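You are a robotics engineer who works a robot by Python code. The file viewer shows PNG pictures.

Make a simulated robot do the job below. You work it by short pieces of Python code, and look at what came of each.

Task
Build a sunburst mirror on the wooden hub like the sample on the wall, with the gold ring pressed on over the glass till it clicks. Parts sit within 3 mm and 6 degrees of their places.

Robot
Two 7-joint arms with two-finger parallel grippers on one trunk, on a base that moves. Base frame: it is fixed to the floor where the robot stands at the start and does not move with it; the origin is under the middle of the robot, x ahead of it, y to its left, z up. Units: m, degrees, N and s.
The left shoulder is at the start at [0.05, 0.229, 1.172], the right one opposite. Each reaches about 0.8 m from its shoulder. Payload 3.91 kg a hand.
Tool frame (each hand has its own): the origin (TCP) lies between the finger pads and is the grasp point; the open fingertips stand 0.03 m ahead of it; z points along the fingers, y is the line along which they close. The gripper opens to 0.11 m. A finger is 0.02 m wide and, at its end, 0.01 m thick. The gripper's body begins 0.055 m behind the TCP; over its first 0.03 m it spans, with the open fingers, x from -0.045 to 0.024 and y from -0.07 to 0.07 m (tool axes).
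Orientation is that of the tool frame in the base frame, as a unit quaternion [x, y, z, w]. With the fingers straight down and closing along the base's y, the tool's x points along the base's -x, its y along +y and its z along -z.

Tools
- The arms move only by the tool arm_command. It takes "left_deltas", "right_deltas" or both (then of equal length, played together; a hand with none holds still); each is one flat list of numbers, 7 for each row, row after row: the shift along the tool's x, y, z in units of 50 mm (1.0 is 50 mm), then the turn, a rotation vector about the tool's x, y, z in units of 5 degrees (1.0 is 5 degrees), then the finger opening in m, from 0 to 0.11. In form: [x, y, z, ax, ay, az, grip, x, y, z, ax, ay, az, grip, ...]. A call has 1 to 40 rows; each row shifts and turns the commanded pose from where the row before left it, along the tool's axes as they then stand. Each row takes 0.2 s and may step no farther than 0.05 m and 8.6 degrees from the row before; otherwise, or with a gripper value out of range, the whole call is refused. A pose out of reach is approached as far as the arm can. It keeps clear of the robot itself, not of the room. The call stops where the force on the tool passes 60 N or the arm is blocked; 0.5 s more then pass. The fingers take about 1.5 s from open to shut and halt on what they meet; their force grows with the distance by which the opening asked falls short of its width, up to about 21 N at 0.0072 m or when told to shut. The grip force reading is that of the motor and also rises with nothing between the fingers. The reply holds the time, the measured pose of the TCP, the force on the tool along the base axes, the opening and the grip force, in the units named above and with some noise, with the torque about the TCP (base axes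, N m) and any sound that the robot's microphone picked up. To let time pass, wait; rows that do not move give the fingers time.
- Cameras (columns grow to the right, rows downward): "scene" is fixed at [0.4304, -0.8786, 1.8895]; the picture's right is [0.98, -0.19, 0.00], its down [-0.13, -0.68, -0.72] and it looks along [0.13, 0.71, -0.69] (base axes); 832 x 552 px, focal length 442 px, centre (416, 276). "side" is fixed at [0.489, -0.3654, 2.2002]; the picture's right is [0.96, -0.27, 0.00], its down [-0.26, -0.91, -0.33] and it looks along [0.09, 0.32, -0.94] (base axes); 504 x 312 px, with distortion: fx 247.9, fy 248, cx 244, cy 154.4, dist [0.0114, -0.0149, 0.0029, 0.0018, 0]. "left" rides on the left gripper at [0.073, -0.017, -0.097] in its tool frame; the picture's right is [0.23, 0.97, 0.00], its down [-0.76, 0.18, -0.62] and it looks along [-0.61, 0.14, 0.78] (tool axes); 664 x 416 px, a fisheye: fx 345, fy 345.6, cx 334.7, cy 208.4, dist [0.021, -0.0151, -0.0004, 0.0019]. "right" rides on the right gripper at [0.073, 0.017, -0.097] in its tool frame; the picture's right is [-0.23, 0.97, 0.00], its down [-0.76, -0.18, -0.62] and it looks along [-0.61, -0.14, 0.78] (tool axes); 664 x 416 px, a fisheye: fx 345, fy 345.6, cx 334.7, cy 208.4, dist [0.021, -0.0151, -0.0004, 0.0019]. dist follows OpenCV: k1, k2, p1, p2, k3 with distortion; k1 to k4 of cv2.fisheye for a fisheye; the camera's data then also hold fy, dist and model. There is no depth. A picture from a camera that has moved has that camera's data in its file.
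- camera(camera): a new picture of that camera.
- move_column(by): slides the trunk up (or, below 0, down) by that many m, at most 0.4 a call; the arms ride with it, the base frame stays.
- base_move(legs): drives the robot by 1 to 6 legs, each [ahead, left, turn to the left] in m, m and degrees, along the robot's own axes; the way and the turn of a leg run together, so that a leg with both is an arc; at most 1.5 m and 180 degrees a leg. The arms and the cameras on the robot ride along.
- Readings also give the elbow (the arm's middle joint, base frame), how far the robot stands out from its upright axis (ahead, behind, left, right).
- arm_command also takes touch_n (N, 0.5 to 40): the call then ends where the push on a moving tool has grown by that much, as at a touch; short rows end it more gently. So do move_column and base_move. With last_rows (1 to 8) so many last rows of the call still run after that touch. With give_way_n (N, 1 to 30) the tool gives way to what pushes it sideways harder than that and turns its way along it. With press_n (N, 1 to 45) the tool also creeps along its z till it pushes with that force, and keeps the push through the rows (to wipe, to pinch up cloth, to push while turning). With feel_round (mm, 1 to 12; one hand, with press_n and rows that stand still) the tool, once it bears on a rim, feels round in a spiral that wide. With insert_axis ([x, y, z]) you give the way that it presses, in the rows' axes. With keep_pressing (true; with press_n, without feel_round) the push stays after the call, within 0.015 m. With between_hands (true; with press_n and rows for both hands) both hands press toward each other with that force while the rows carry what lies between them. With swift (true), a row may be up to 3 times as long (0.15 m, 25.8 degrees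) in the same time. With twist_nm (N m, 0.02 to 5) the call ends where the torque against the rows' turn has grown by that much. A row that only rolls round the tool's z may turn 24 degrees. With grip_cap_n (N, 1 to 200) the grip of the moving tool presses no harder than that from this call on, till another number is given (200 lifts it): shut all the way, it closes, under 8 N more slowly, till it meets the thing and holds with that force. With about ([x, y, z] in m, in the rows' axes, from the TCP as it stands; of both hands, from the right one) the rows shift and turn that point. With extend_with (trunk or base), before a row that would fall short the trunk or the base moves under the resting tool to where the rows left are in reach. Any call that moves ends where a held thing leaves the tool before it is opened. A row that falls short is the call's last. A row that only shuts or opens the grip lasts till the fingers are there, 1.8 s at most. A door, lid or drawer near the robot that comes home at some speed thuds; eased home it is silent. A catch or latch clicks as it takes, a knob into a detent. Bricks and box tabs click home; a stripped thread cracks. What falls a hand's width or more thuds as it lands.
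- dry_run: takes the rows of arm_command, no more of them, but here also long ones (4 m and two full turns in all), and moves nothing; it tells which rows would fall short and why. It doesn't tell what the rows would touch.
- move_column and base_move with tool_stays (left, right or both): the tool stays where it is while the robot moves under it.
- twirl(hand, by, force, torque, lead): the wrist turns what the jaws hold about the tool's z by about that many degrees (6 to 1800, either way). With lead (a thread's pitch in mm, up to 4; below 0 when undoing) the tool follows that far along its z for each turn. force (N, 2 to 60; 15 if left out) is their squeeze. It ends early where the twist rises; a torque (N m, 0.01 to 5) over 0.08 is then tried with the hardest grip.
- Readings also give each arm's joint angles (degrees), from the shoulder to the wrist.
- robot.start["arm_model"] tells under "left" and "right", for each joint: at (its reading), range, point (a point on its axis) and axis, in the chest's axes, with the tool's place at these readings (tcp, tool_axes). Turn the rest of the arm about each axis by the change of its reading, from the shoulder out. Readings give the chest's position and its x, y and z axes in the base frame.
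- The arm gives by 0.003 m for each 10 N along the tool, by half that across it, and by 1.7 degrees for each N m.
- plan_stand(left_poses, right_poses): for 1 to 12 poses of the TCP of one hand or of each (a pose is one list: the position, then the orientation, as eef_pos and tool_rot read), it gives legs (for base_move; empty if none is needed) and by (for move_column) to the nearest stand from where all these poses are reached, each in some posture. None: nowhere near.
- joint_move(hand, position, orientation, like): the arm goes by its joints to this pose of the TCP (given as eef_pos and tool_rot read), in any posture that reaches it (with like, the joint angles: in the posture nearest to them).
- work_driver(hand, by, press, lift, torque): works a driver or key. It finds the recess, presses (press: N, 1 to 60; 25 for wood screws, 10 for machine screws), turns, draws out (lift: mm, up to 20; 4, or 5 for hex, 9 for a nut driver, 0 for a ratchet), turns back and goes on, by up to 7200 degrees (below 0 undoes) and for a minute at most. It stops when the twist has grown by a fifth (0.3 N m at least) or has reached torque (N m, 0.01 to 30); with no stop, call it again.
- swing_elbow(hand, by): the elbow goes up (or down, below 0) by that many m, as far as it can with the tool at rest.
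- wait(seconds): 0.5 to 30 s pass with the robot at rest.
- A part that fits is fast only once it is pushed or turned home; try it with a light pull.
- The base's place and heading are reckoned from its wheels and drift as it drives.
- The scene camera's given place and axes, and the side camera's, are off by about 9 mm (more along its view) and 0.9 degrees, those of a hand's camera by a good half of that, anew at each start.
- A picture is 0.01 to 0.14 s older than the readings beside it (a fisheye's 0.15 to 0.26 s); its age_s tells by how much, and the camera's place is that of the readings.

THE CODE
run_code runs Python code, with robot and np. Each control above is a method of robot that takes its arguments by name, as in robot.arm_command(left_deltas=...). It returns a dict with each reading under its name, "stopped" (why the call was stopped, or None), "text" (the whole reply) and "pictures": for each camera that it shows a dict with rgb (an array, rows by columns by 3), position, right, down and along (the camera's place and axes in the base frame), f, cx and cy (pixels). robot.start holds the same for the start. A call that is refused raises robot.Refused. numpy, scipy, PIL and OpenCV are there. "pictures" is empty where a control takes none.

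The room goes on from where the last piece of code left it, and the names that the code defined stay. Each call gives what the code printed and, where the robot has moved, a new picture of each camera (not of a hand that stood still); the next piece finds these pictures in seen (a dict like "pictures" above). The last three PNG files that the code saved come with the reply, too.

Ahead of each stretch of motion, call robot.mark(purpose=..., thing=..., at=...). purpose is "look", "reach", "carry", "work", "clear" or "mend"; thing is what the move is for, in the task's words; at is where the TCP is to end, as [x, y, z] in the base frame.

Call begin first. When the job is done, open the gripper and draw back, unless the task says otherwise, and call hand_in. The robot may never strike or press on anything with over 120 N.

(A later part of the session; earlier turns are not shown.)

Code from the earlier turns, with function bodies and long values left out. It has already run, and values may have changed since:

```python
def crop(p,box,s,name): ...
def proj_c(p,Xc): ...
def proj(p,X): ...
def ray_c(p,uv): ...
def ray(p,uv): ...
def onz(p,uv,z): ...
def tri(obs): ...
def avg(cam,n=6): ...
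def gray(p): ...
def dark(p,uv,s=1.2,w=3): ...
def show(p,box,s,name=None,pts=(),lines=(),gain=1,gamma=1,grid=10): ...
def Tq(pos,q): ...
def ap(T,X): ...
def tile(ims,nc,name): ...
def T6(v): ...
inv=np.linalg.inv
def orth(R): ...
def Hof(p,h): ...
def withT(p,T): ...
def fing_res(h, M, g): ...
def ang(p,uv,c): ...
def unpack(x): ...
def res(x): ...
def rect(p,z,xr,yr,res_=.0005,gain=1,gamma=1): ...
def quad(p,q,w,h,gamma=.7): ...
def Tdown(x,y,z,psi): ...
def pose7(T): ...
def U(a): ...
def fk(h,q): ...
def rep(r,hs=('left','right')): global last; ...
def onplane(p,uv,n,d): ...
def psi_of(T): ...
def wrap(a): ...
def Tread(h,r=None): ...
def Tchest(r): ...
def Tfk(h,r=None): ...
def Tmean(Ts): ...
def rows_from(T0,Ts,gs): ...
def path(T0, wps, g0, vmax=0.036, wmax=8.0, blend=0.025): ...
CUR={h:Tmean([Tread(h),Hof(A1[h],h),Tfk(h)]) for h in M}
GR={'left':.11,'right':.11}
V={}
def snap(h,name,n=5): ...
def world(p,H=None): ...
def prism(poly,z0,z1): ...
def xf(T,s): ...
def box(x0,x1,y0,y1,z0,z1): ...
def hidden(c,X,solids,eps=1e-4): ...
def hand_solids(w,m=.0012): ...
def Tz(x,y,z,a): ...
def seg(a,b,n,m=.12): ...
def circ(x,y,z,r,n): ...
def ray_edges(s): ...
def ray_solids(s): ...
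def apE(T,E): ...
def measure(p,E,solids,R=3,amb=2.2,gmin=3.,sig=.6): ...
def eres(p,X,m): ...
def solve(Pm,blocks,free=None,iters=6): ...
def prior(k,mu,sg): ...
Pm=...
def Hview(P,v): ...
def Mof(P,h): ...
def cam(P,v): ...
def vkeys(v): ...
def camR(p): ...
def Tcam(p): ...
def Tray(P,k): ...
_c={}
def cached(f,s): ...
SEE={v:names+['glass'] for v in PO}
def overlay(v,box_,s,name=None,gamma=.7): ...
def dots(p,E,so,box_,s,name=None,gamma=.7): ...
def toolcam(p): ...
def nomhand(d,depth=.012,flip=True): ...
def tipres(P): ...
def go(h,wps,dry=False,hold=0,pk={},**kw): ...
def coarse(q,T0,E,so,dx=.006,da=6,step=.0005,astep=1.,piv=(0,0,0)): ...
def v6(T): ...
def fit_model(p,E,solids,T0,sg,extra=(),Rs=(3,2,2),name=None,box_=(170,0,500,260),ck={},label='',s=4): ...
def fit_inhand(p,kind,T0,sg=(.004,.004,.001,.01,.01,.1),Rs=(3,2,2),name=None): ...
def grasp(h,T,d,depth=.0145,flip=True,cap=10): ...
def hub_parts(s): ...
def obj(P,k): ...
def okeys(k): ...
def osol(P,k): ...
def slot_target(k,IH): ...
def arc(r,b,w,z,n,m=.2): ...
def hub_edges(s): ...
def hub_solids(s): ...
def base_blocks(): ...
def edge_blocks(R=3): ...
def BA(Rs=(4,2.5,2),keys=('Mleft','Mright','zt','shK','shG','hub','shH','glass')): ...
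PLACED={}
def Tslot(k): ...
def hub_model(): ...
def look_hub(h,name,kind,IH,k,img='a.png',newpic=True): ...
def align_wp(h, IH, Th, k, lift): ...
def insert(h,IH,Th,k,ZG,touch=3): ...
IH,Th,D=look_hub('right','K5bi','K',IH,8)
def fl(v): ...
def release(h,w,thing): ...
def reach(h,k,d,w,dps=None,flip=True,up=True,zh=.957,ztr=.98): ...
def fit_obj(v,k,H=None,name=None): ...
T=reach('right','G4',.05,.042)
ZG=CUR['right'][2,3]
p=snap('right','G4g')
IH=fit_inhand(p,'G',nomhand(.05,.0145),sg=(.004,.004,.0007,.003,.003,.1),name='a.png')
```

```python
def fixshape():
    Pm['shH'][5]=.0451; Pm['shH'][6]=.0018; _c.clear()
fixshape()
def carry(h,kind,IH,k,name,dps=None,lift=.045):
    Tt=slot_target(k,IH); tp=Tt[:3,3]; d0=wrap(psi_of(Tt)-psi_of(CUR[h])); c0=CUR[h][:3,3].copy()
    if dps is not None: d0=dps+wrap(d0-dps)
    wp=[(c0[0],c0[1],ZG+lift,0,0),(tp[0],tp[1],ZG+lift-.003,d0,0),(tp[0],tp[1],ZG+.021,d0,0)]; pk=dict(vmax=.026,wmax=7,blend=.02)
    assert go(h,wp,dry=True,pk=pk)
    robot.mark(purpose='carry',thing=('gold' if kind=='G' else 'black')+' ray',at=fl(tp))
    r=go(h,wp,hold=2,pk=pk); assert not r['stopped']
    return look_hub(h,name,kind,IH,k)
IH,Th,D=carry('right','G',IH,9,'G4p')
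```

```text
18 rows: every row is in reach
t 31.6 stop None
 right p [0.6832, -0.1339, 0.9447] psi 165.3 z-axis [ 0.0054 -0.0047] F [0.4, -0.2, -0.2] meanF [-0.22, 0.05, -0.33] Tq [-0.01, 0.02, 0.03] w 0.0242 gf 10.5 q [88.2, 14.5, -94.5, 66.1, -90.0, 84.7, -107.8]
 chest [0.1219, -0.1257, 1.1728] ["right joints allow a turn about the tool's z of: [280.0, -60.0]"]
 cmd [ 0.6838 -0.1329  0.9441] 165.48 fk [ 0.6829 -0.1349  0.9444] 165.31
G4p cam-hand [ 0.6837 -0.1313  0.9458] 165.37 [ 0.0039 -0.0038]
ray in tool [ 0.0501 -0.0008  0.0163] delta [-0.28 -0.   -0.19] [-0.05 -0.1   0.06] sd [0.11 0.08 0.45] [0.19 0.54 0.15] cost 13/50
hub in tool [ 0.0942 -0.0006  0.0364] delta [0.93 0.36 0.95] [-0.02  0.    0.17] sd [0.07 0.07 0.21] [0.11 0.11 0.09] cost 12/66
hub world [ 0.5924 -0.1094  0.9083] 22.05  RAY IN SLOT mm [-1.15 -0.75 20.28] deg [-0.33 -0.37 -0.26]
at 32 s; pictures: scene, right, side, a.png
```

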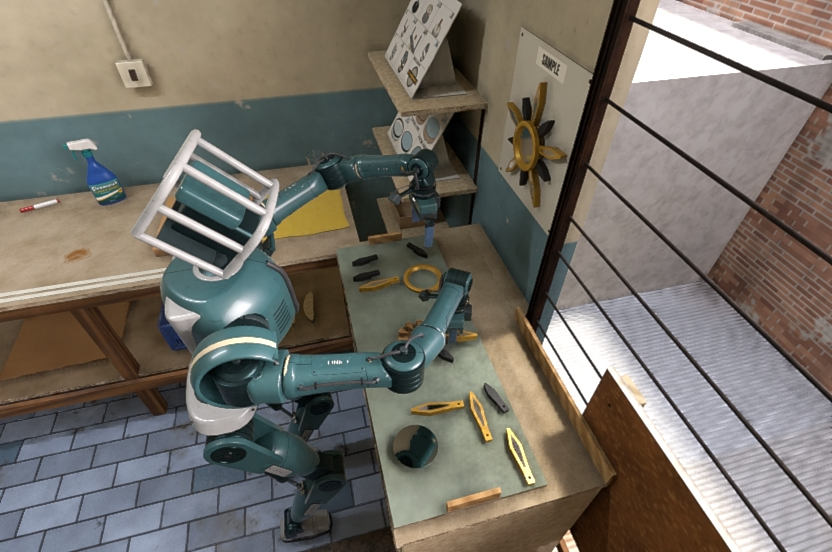

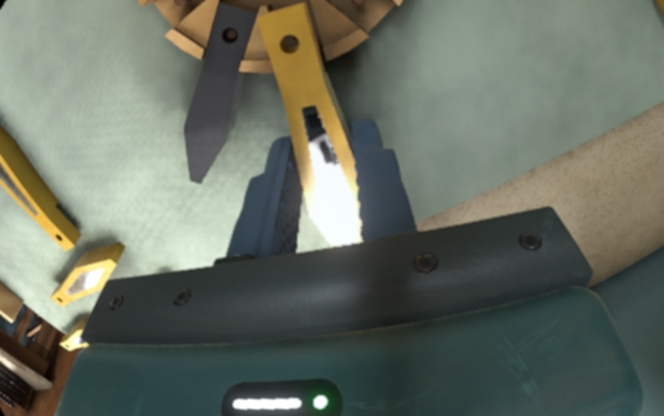

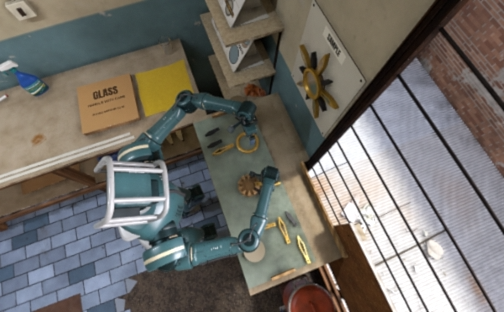

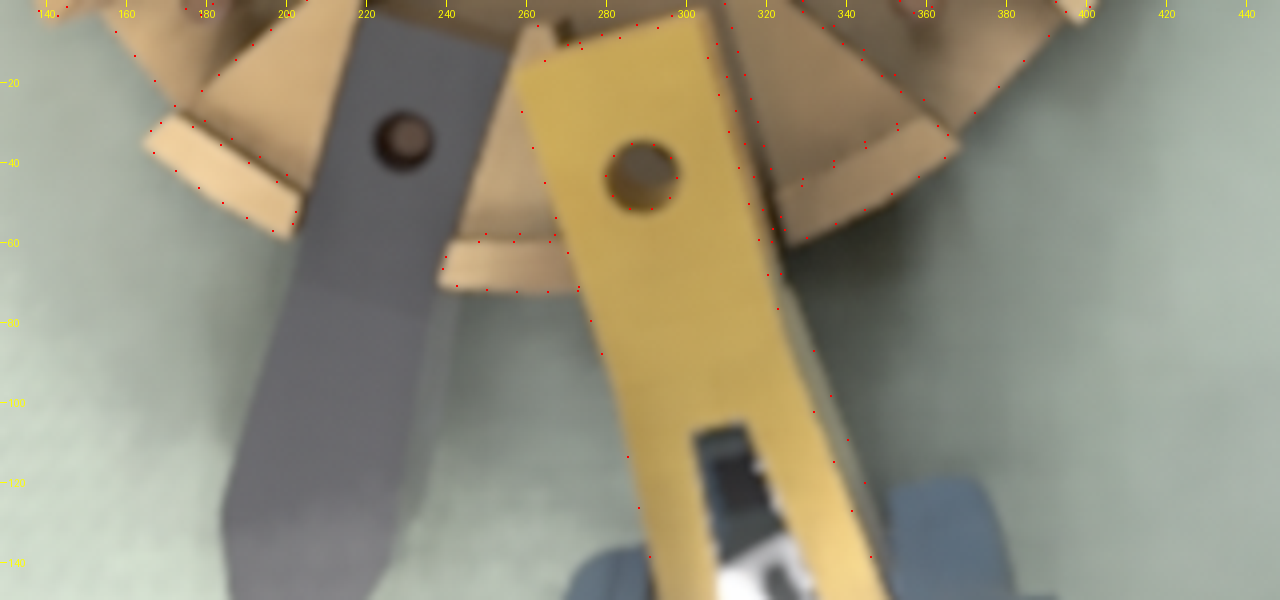

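```python
r=insert('right',IH,Th,9,ZG)
IH,Th,D=look_hub('right','G4i','G',IH,9)
```

```text
shift [  1.35   0.67 -20.28] 0.26
t 33.7 stop stopped in row 8 (right hand): the force on the tool changed by as much as was asked; the commanded pose now lies on the row's line, as far along as the tool got
 right p [0.6839, -0.1347, 0.927] psi 165.8 z-axis [ 0.0057 -0.0027] F [-0.2, 0.1, 0.2] meanF None Tq [-0.03, -0.04, 0.01] w 0.0241 gf 9.6 q [86.6, 13.8, -95.1, 64.7, -90.8, 83.2, -108.9]
 chest [0.1218, -0.1256, 1.1727] ["right joints allow a turn about the tool's z of: [280.0, -60.0]", "stopped in row 8 (right hand): the force on the tool changed by as much as was asked; the commanded pose now lies on the row's line, as far along as the tool got"]
 cmd [ 0.6852 -0.1322  0.9227] 165.74 fk [ 0.6843 -0.1335  0.9274] 165.84
G4i cam-hand [ 0.6846 -0.1315  0.9261] 165.83 [ 0.0042 -0.0018]
ray in tool [ 0.0479 -0.001   0.0144] delta [ 2.18 -0.16  1.93] [0.1  0.95 0.45] sd [0.1  0.08 0.43] [0.2  0.42 0.16] cost 37/57
hub in tool [ 0.0954 -0.0008  0.0189] delta [-0.11 -0.39 -0.27] [0.01 0.   0.09] sd [0.06 0.06 0.15] [0.11 0.11 0.07] cost 12/80
hub world [ 0.5917 -0.1105  0.9071] 21.97  RAY IN SLOT mm [ 2.33 -0.29  4.8 ] deg [-0.15  0.57  0.72]
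at 34 s; pictures: scene, right, side, a.png
```

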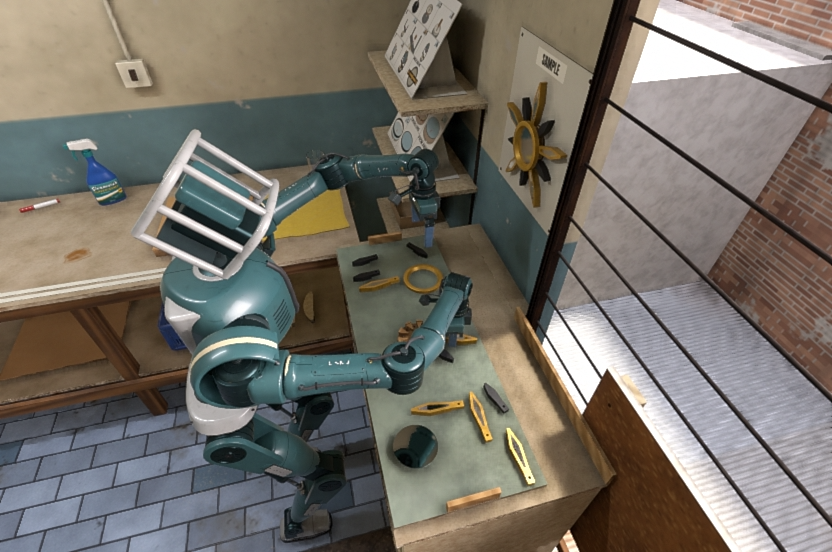

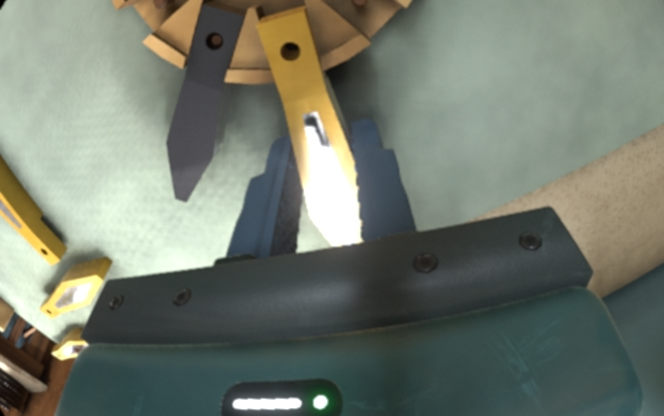

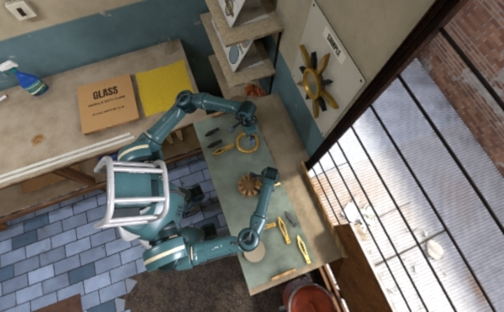

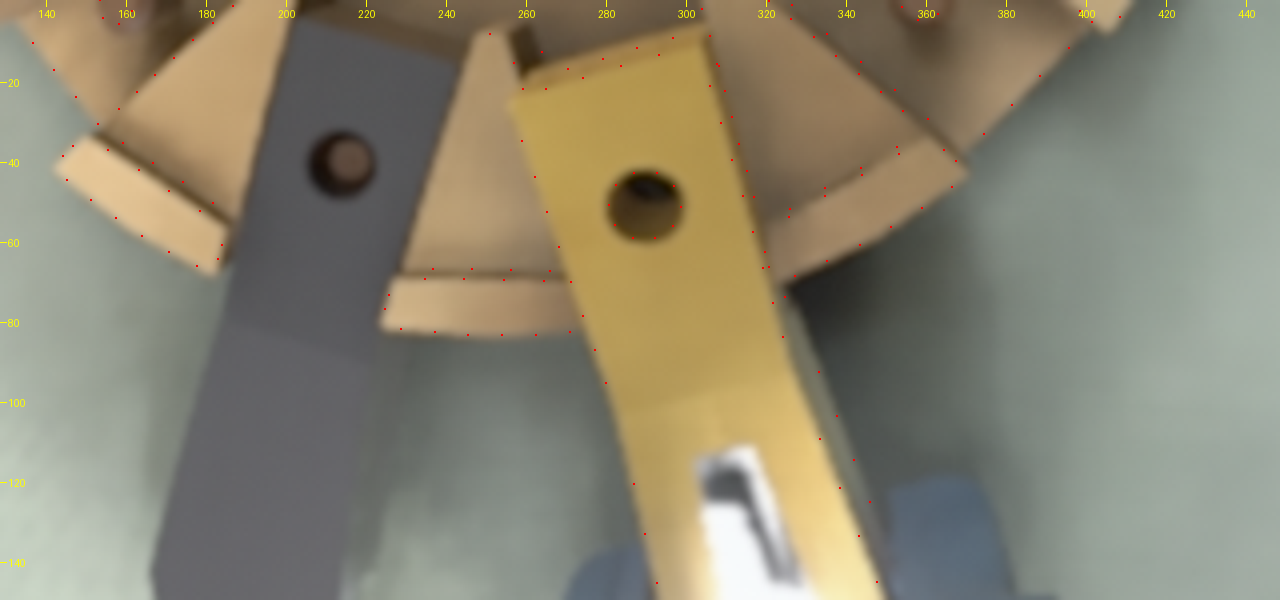

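```python
p=V['G4i']
IH0=fit_inhand(V['G4p'],'G',nomhand(.05,.0142),sg=(.004,.004,.0007,.003,.003,.1))
def pitch(T,deg,piv=(.06,0,-.007)):
    piv=np.array(piv); return T@Tz(*piv,0)@T6(np.array([0,0,0,0,np.radians(deg),0]))@Tz(*-piv,0)
for deg in (2,4,6,8):
    T0=pitch(IH0,deg); print(deg,proj(toolcam(p),T0[:3,3]))
    T=fit_model(p,ray_edges(Pm['shG']),ray_solids(Pm['shG']),T0,(.003,.003,.003,.01,.05,.05),ck=dict(piv=(.04,0,0),dx=.002,da=2),label='ray',name='a.png' if deg==6 else None)
    D=inv(Th@Tslot(9))@T; print('  in slot',D[:3,3]*1000,np.degrees(v6(D)[3:]),'hole bottom',ap(D,[0,0,-.0118])*1000,'tip bottom',ap(D,[.12,0,-.0175])*1000)
tile([show(V['G4p'],(250,0,400,260),4,gamma=1),show(V['G4i'],(250,0,400,260),4,gamma=1)],2,'b.png')
```

```text
ray in tool [ 0.0501 -0.0008  0.0162] delta [-0.1  -0.82 -0.43] [-0.06 -0.01  0.45] sd [0.11 0.08 0.45] [0.15 0.17 0.13] cost 14/50
2 [288.5588  45.8673]
ray in tool [ 0.0483 -0.0006  0.0118] delta [1.41 0.25 2.34] [ 0.04  1.98 -0.22] sd [0.1  0.08 0.47] [0.33 0.53 0.16] cost 14/60
  in slot [1.9008 0.1219 7.3468] [-0.1     3.651   0.0471] hole bottom [ 1.1494  0.101  -4.4292] tip bottom [120.5429   0.1828 -17.7592]
4 [288.1372  48.131 ]
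ray in tool [ 0.0483 -0.0005  0.0118] delta [1.12 0.26 0.35] [ 0.04  0.05 -0.23] sd [0.11 0.08 0.46] [0.34 0.53 0.16] cost 13/60
  in slot [1.8996 0.1311 7.4066] [-0.1042  3.7262  0.0352] hole bottom [ 1.1327  0.1094 -4.3685] tip bottom [120.5086   0.1655 -17.855 ]
6 [287.7713  50.6645]
ray in tool [ 0.0483 -0.0005  0.0117] delta [ 0.89  0.27 -1.65] [ 0.05 -1.87 -0.24] sd [0.13 0.08 0.46] [0.34 0.53 0.16] cost 14/60
  in slot [1.8986 0.1407 7.4674] [-0.1067  3.8018  0.0229] hole bottom [ 1.1162  0.1186 -4.3067] tip bottom [120.4742   0.1484 -17.9508]
8 [287.465   53.4757]
ray in tool [ 0.0483 -0.0005  0.0117] delta [ 0.73  0.28 -3.65] [ 0.05 -3.79 -0.25] sd [0.14 0.08 0.45] [0.34 0.53 0.16] cost 16/60
  in slot [1.8981 0.1499 7.5261] [-0.1103  3.8792  0.0103] hole bottom [ 1.0998  0.1271 -4.2469] tip bottom [120.4392   0.1299 -18.0523]
at 34 s; pictures: a.png, b.png
```

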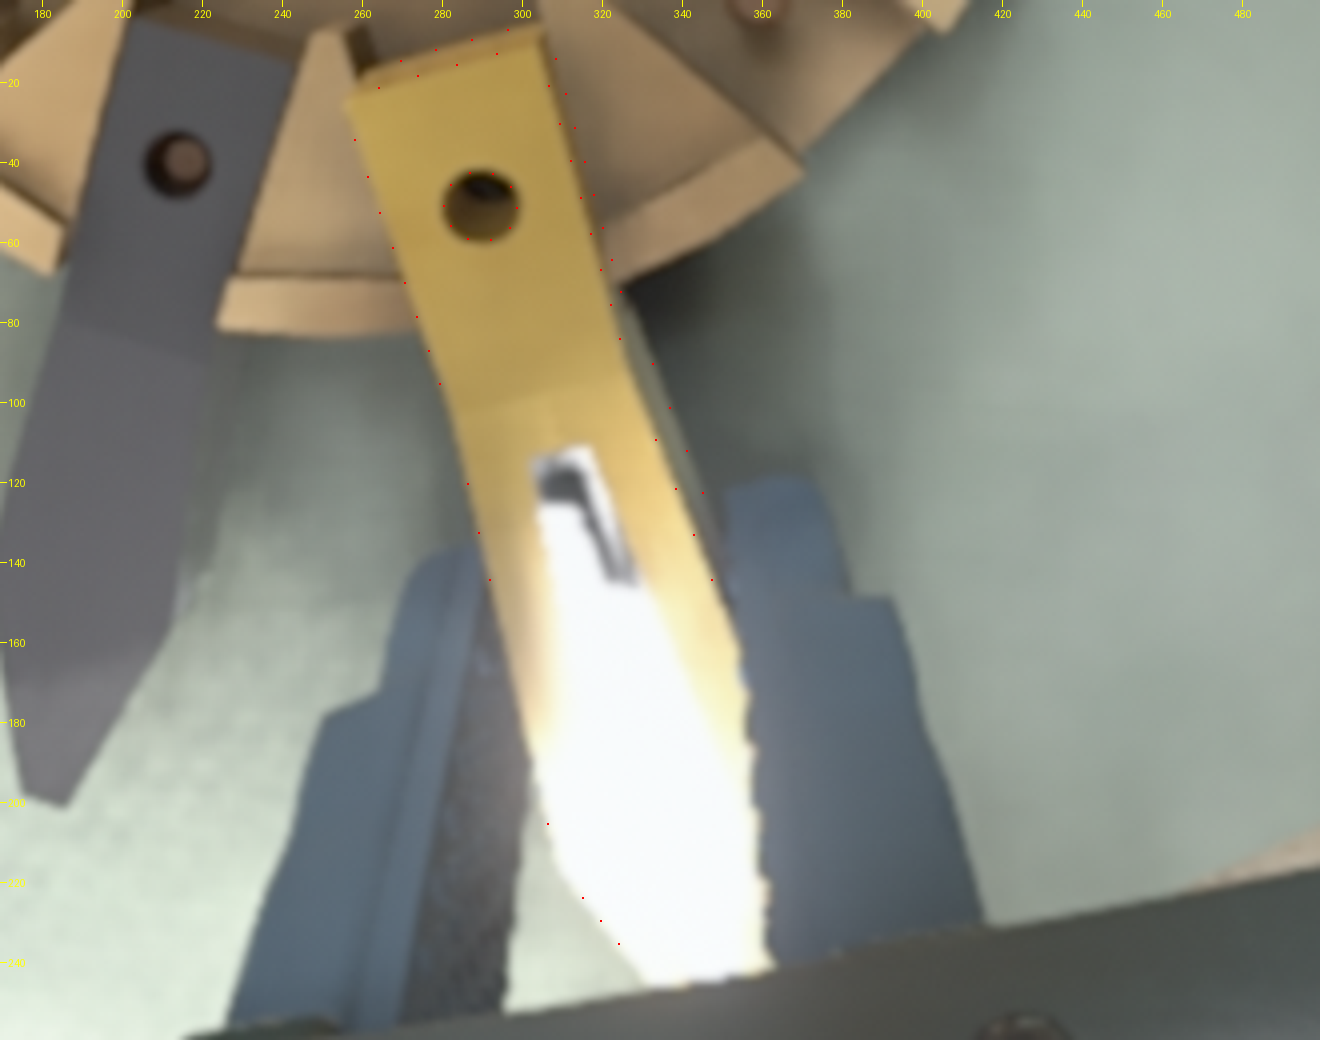

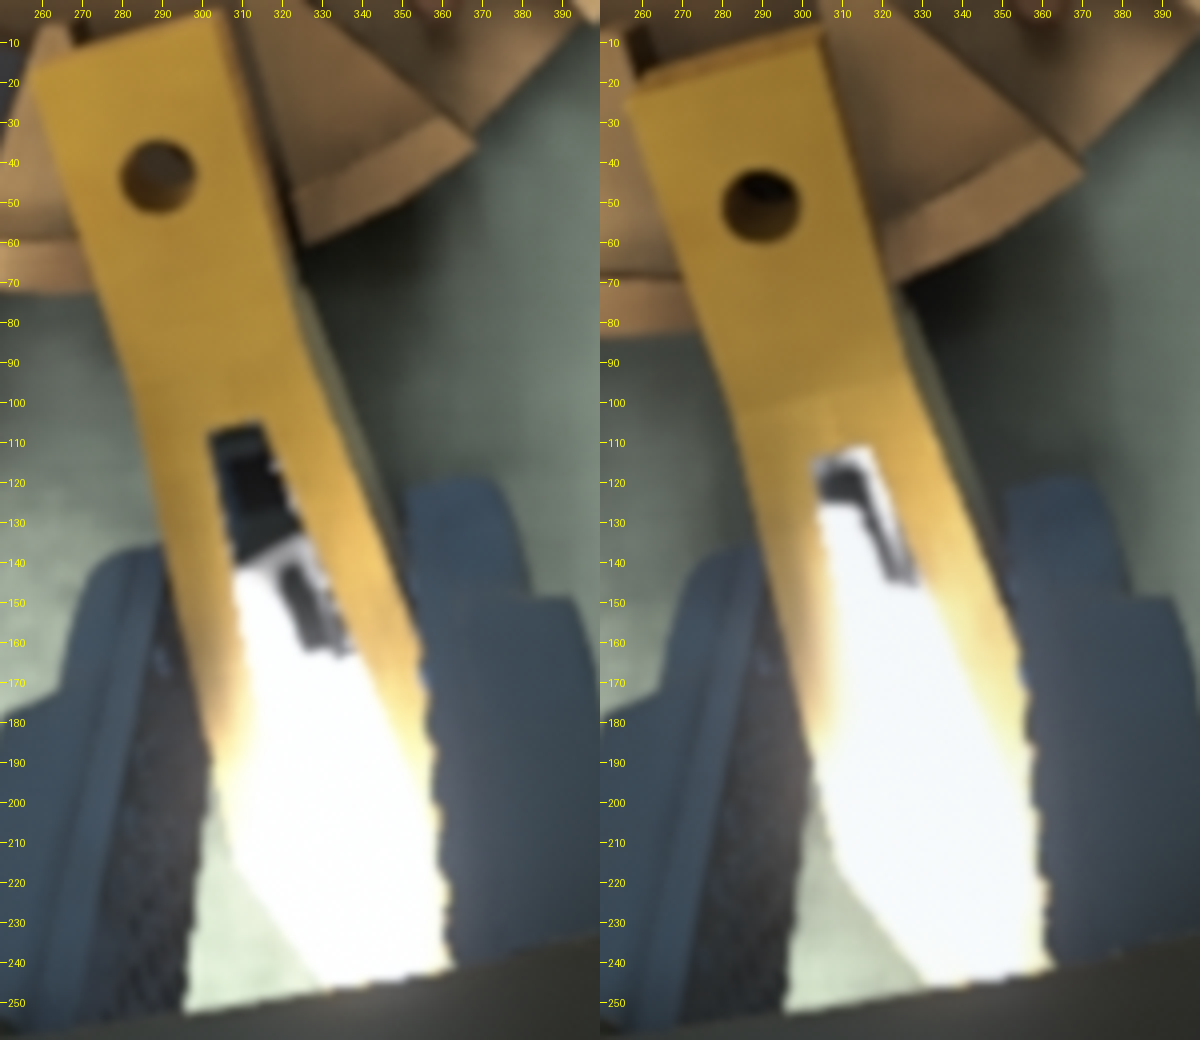

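```python
CUR['right']=Tdown(.6852,-.1322,.9266,165.74)
def look_tilt(h,name,kind,IH0,k):
    p=snap(h,name); H=Tmean([p['Hc'],p['Hr']])
    T=fit_model(p,ray_edges(Pm['sh'+kind]),ray_solids(Pm['sh'+kind]),IH0,(.003,.003,.003,.006,.05,.05),ck=dict(piv=(.04,0,0),dx=.002,da=2),label='ray')
    return look_hub(h,name,kind,T,k,newpic=False)
u=U(346); c0=CUR['right'][:3,3].copy()
robot.mark(purpose='mend',thing='gold ray',at=fl([c0[0]-.0006*u[0],c0[1]-.0006*u[1],ZG]))
r=go('right',[(c0[0]-.001*u[0],c0[1]-.001*u[1],c0[2]+.0002,0,0),(c0[0]-.0009*u[0],c0[1]-.0009*u[1],c0[2]-.002,0,0)],hold=2,pk=dict(vmax=.001,blend=.0003),touch_n=6)
IH,Th,D=look_tilt('right','G4i2','G',pitch(IH0,2),9)
```

```text
t 35.4 stop None
 right p [0.683, -0.1335, 0.9257] psi 165.8 z-axis [ 0.0057 -0.0027] F [-0.9, -0.1, 0.9] meanF [-0.75, 0.43, 0.84] Tq [-0.01, -0.07, 0.01] w 0.0241 gf 9.5 q [86.5, 13.9, -95.2, 65.0, -91.0, 83.0, -108.6]
 chest [0.1218, -0.1256, 1.1728] ["right joints allow a turn about the tool's z of: [280.0, -60.0]"]
 cmd [ 0.6843 -0.132   0.9246] 165.74 fk [ 0.6838 -0.1336  0.9261] 165.77
G4i2 cam-hand [ 0.6836 -0.1318  0.9259] 165.78 [ 0.0043 -0.0033]
ray in tool [ 0.0485 -0.0005  0.0129] delta [1.26 0.3  1.28] [ 0.07  0.98 -0.29] sd [0.1  0.09 0.49] [0.27 0.51 0.16] cost 15/60
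ray in tool [ 0.0485 -0.0005  0.0129] delta [-0.    0.    0.02] [ 0.03  0.02 -0.01] sd [0.09 0.07 0.4 ] [0.2  0.38 0.14] cost 14/60
hub in tool [ 0.0944 -0.0008  0.0178] delta [-0.06 -0.17  0.11] [0.01 0.01 0.1 ] sd [0.06 0.06 0.14] [0.11 0.11 0.07] cost 11/83
hub world [ 0.5917 -0.1103  0.9075] 21.98  RAY IN SLOT mm [0.76 0.17 5.15] deg [-0.07  2.67 -0.07]
at 35 s; pictures: scene, side, a.png
```

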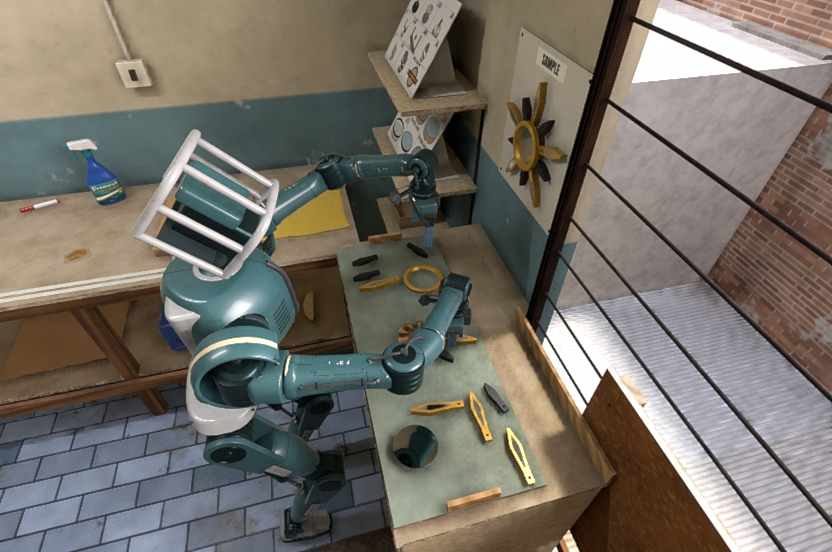

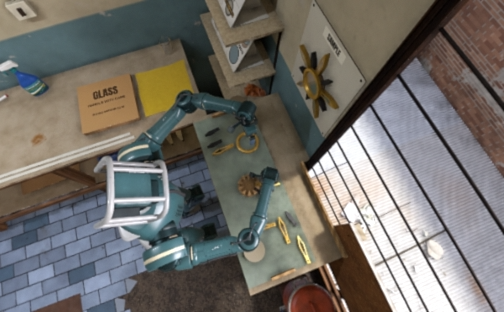

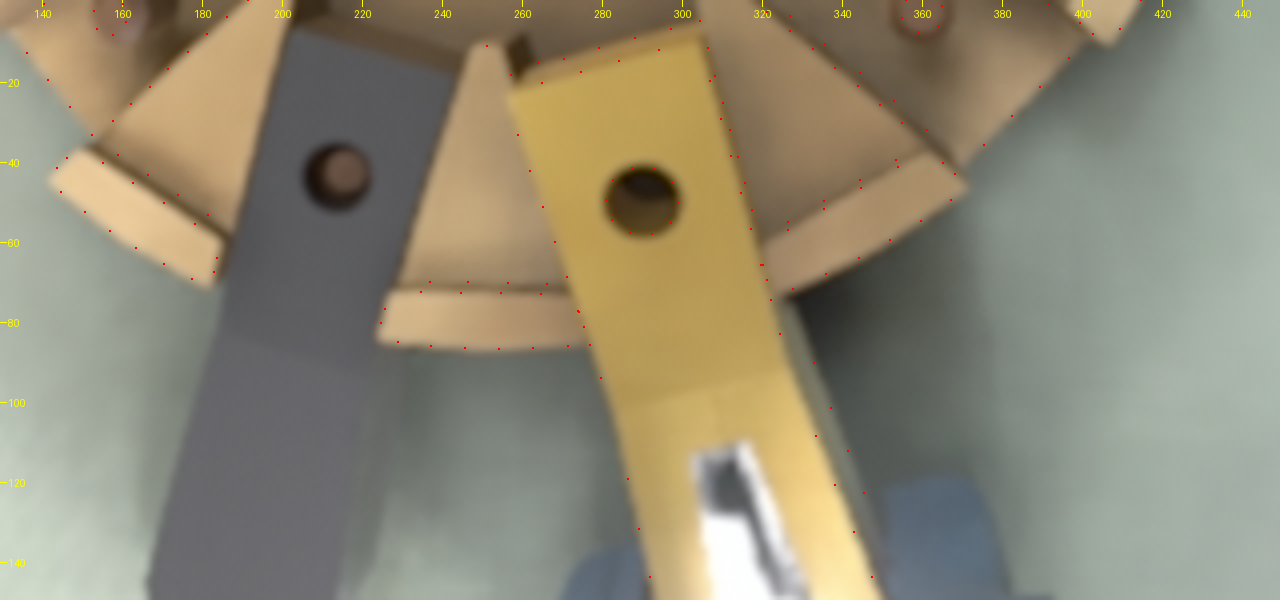

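```python
c0=CUR['right'][:3,3].copy()
r=go('right',[(c0[0],c0[1],c0[2]-.003,0,0)],hold=2,pk=dict(vmax=.0015),touch_n=8)
IH,Th,D=look_tilt('right','G4i3','G',pitch(IH,-2.5),9)
```

```text
t 37.0 stop None
 right p [0.6825, -0.1341, 0.9225] psi 165.8 z-axis [ 0.0057 -0.0027] F [-0.2, 0.3, 1.1] meanF [0.31, -0.13, 1.06] Tq [-0.05, -0.03, -0.01] w 0.0238 gf 9.4 q [86.2, 13.8, -95.3, 64.9, -91.1, 82.8, -108.6]
 chest [0.1218, -0.1256, 1.1728] ["right joints allow a turn about the tool's z of: [280.0, -60.0]"]
 cmd [ 0.6843 -0.132   0.9216] 165.74 fk [ 0.6831 -0.1332  0.9231] 165.79
G4i3 cam-hand [ 0.6853 -0.1314  0.9217] 165.77 [ 0.0066 -0.0009]
ray in tool [ 0.0489 -0.0004  0.0159] delta [ 0.02  0.14 -0.42] [ 0.08 -1.16 -0.07] sd [0.1  0.13 0.62] [0.29 0.77 0.22] cost 15/49
ray in tool [ 0.0488 -0.0004  0.016 ] delta [ 0.06 -0.02 -0.08] [ 0.03  0.05 -0.01] sd [0.1  0.11 0.48] [0.21 0.52 0.19] cost 14/44
hub in tool [ 0.0942 -0.001   0.0148] delta [ 0.58 -0.68 -0.72] [ 0.04 -0.03  0.11] sd [0.05 0.05 0.14] [0.11 0.1  0.06] cost 16/107
hub world [ 0.5925 -0.1105  0.9067] 21.99  RAY IN SLOT mm [ 0.28  0.4  -0.88] deg [ 0.07 -0.98 -0.15]
at 37 s; pictures: scene, side, a.png
```

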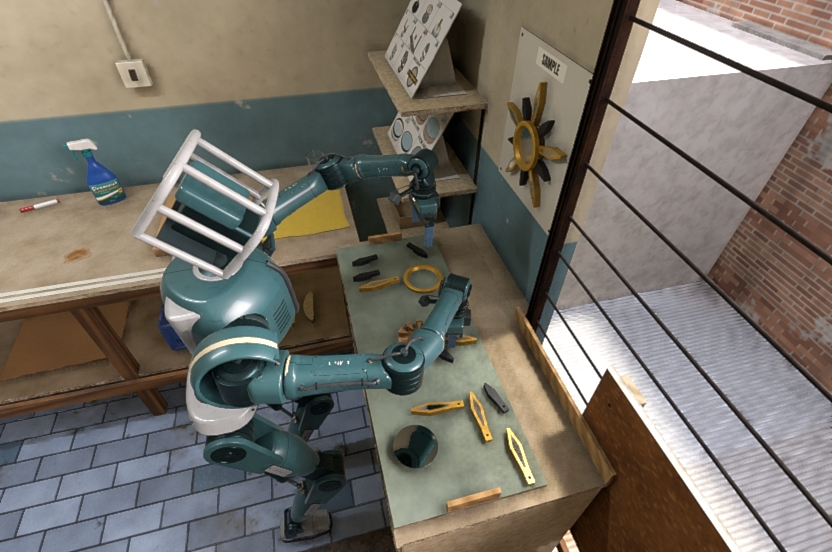

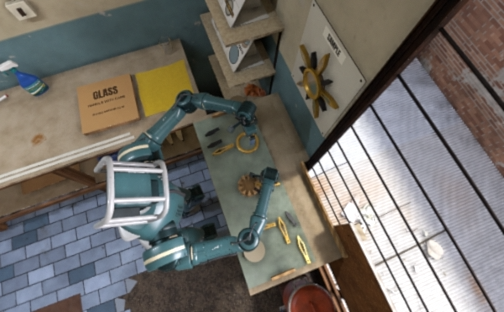

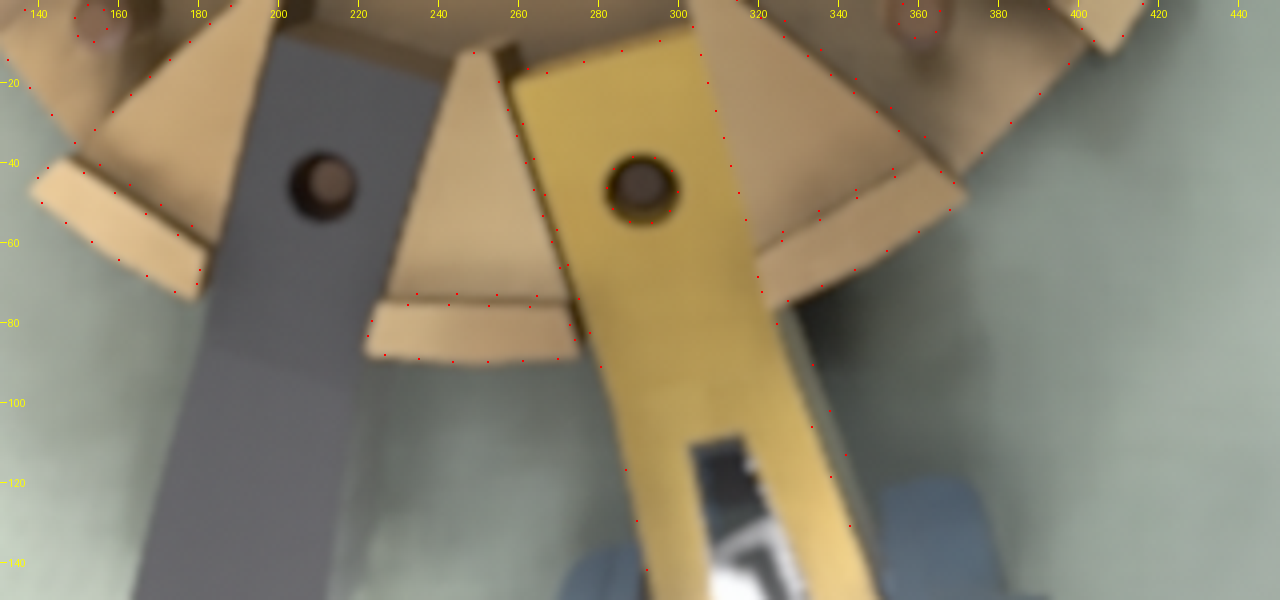

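```python
PLACED[9]='G'
def align_wp(h,IH,Th,k,lift):
    D=inv(Th@Tslot(k))@IH; Wr=CUR[h]@IH; dps=-psi_of(D); a=np.radians(psi_of(Wr)+dps)
    hole=Wr[:3,3]+Tz(0,0,0,a)[:3,:3]@(np.array([-.0003,0,lift])-D[:3,3])
    tp=hole+Tz(0,0,0,np.radians(dps))[:3,:3]@(CUR[h][:3,3]-Wr[:3,3]); print('shift',np.round((tp-CUR[h][:3,3])*1000,2),'%.2f'%dps)
    return tp,dps
release('right',.04,'gold ray')
CUR['right'][2,3]+=.0006
T=reach('right','G2',.05,.042,dps=-168)
```

```text
t 37.6 stop None
 right p [0.6834, -0.1325, 0.9227] psi 165.6 z-axis [-0.0003 -0.002 ] F [0.0, 1.1, 0.1] meanF [-0.02, -0.3, 1.01] Tq [-0.01, -0.03, -0.01] w 0.0400 gf 0.1 q [86.1, 13.8, -95.2, 64.7, -90.9, 82.9, -108.8]
 chest [0.1219, -0.1256, 1.1727] ["right joints allow a turn about the tool's z of: [280.0, -60.0]"]
25 rows: every row is in reach
t 43.1 stop None
 right p [0.5984, -0.3378, 0.9564] psi -2.6 z-axis [ 0.002 -0.   ] F [0.3, 0.4, -0.3] meanF [0.16, 0.1, -0.08] Tq [-0.04, 0.01, 0.06] w 0.0400 gf 0.0 q [91.6, 55.5, -96.7, 105.0, -90.7, 84.5, 58.0]
 chest [0.1218, -0.1252, 1.1716] ["right joints allow a turn about the tool's z of: [110.0, -230.0]"]
 cmd [ 0.5992 -0.3359  0.957 ] -2.67 fk [ 0.5977 -0.3374  0.9561] -2.69
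G2h cam-hand [ 0.5979 -0.3349  0.9564] -2.64 [0.0038 0.0017]
ray in tool [ 0.0495 -0.0018  0.0498] delta [ 1.42 -1.37 -0.72] [-0.02  0.02  0.19] sd [0.11 0.07 0.31] [0.11 0.11 0.06] cost 8/69
at 43 s; pictures: scene, right, side, a.png
```

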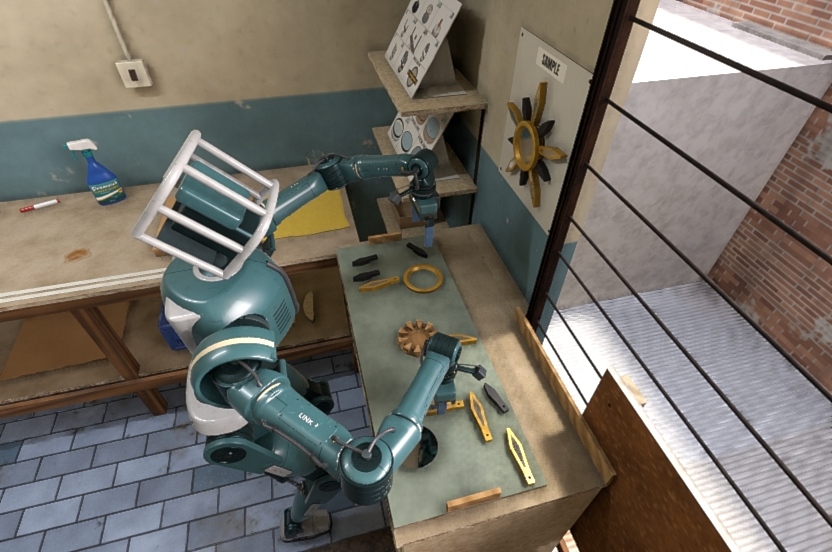

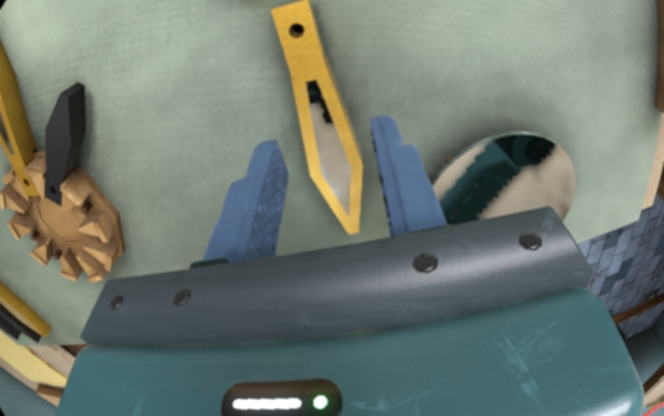

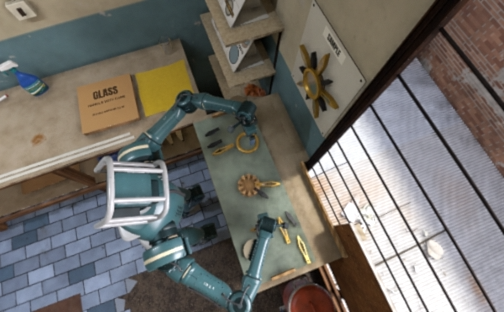

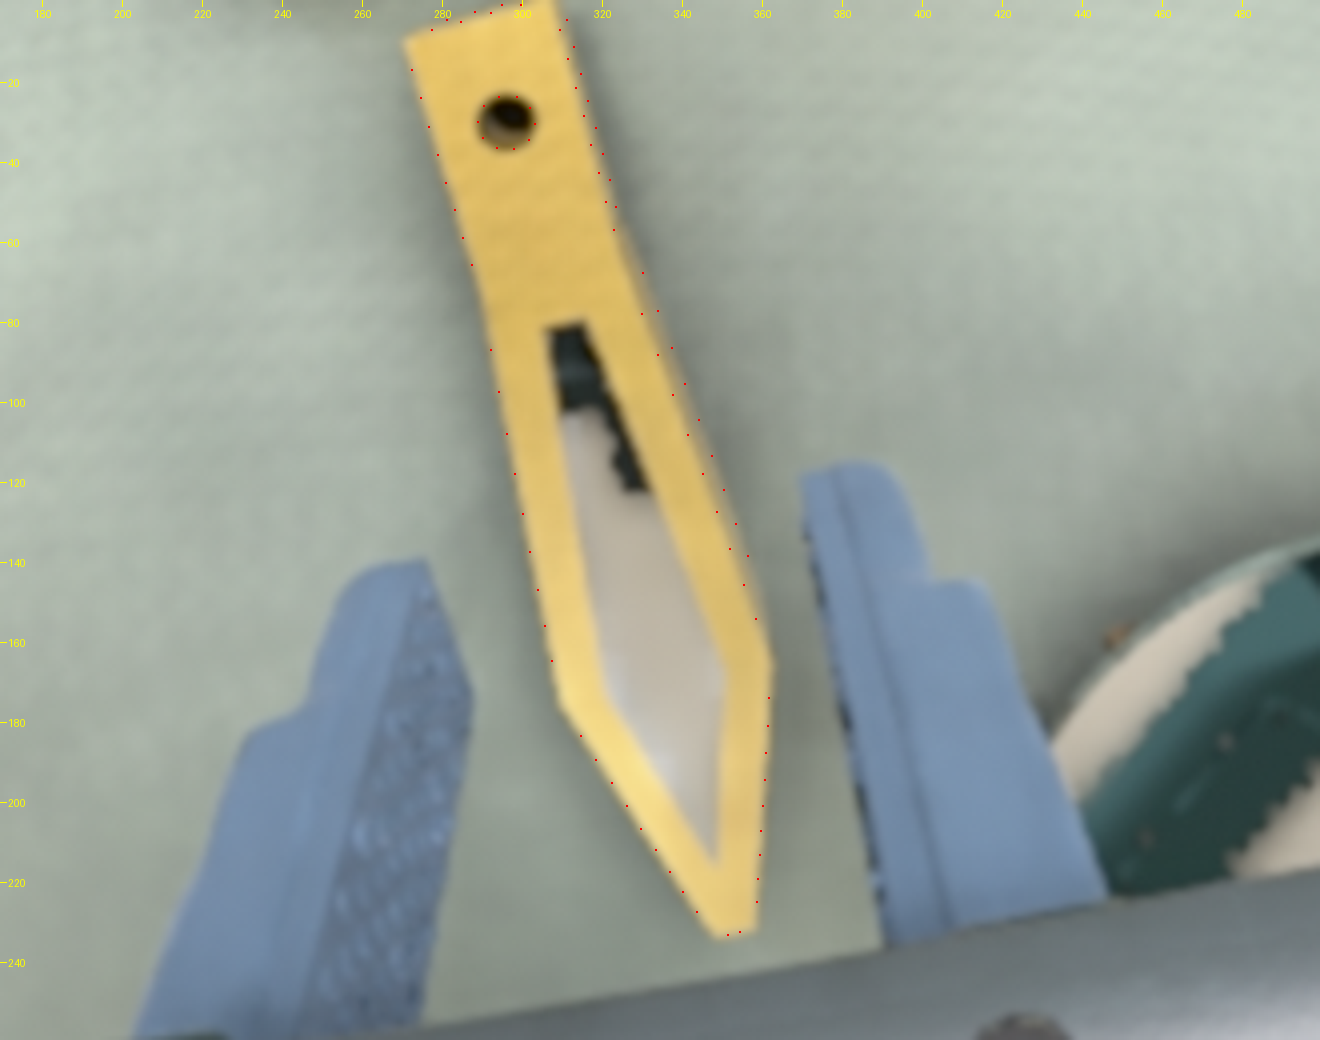

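```python
def pick(h,T,k,d,flip=True):
    global ZG
    r=grasp(h,T,d,flip=flip); ZG=CUR[h][2,3]; assert not r['stopped'] and .017<r[h+'_gripper_width']<.03
    p=snap(h,k+'g'); IH=fit_inhand(p,k[0],nomhand(d,.0145,flip),sg=(.004,.004,.0007,.003,.003,.1),name='b.png')
    e=v6(inv(nomhand(d,.0145,flip))@IH); assert np.abs(e[:3]).max()<.004 and abs(e[5])<.07
    return IH
IH=pick('right',T,'G2',.05)
IH,Th,D=carry('right','G',IH,7,'G2p')
```

```text
correction [-0.0004  0.0017 -0.0342] 0.1544350987018106
t 45.7 stop None
 right p [0.5973, -0.3352, 0.9236] psi -2.5 z-axis [ 0.002 -0.   ] F [0.4, 0.6, 0.3] meanF [0.07, 0.04, 0.17] Tq [0.01, 0.0, 0.0] w 0.0240 gf 10.1 q [87.9, 54.7, -98.0, 104.0, -93.7, 80.8, 58.2]
 chest [0.1219, -0.1252, 1.1716] ["right joints allow a turn about the tool's z of: [110.0, -230.0]"]
 cmd [ 0.5989 -0.3342  0.9228] -2.5141048651057654 fk [ 0.5982 -0.3358  0.9229]
G2g cam-hand [ 0.5994 -0.3341  0.9234] -2.60 [ 0.0043 -0.001 ]
ray in tool [ 0.0491 -0.0003  0.0162] delta [ 0.94 -0.3  -0.65] [-0.06 -0.03 -0.1 ] sd [0.08 0.07 0.37] [0.16 0.16 0.11] cost 19/52
18 rows: every row is in reach
t 49.8 stop None
 right p [0.5987, -0.2057, 0.9447] psi 94.1 z-axis [-0.0001  0.0028] F [0.6, -0.2, 0.2] meanF [-0.39, -0.09, -0.57] Tq [-0.01, 0.0, 0.02] w 0.0240 gf 9.7 q [88.2, 34.5, -94.9, 98.4, -92.4, 84.2, -24.2]
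 chest [0.1212, -0.1268, 1.1739] ["right joints allow a turn about the tool's z of: [190.0, -140.0]"]
 cmd [ 0.5984 -0.2041  0.9438] 93.98 fk [ 0.5972 -0.2069  0.9435] 94.11
G2p cam-hand [ 0.5986 -0.2037  0.9441] 94.16 [0.0022 0.0042]
ray in tool [ 0.0489 -0.0004  0.0168] delta [ 0.2  -0.12 -0.66] [ 0.06 -0.19  0.06] sd [0.08 0.07 0.38] [0.2  0.35 0.16] cost 20/53
hub in tool [ 0.0947 -0.0001  0.037 ] delta [ 0.05 -0.05  0.31] [0.01 0.01 0.16] sd [0.08 0.07 0.21] [0.11 0.11 0.09] cost 13/86
hub world [ 0.5917 -0.1102  0.9077] 22.04  RAY IN SLOT mm [ 0.8  -0.28 20.03] deg [ 0.09 -0.02  0.08]
at 50 s; pictures: scene, right, side, b.png, a.png
```

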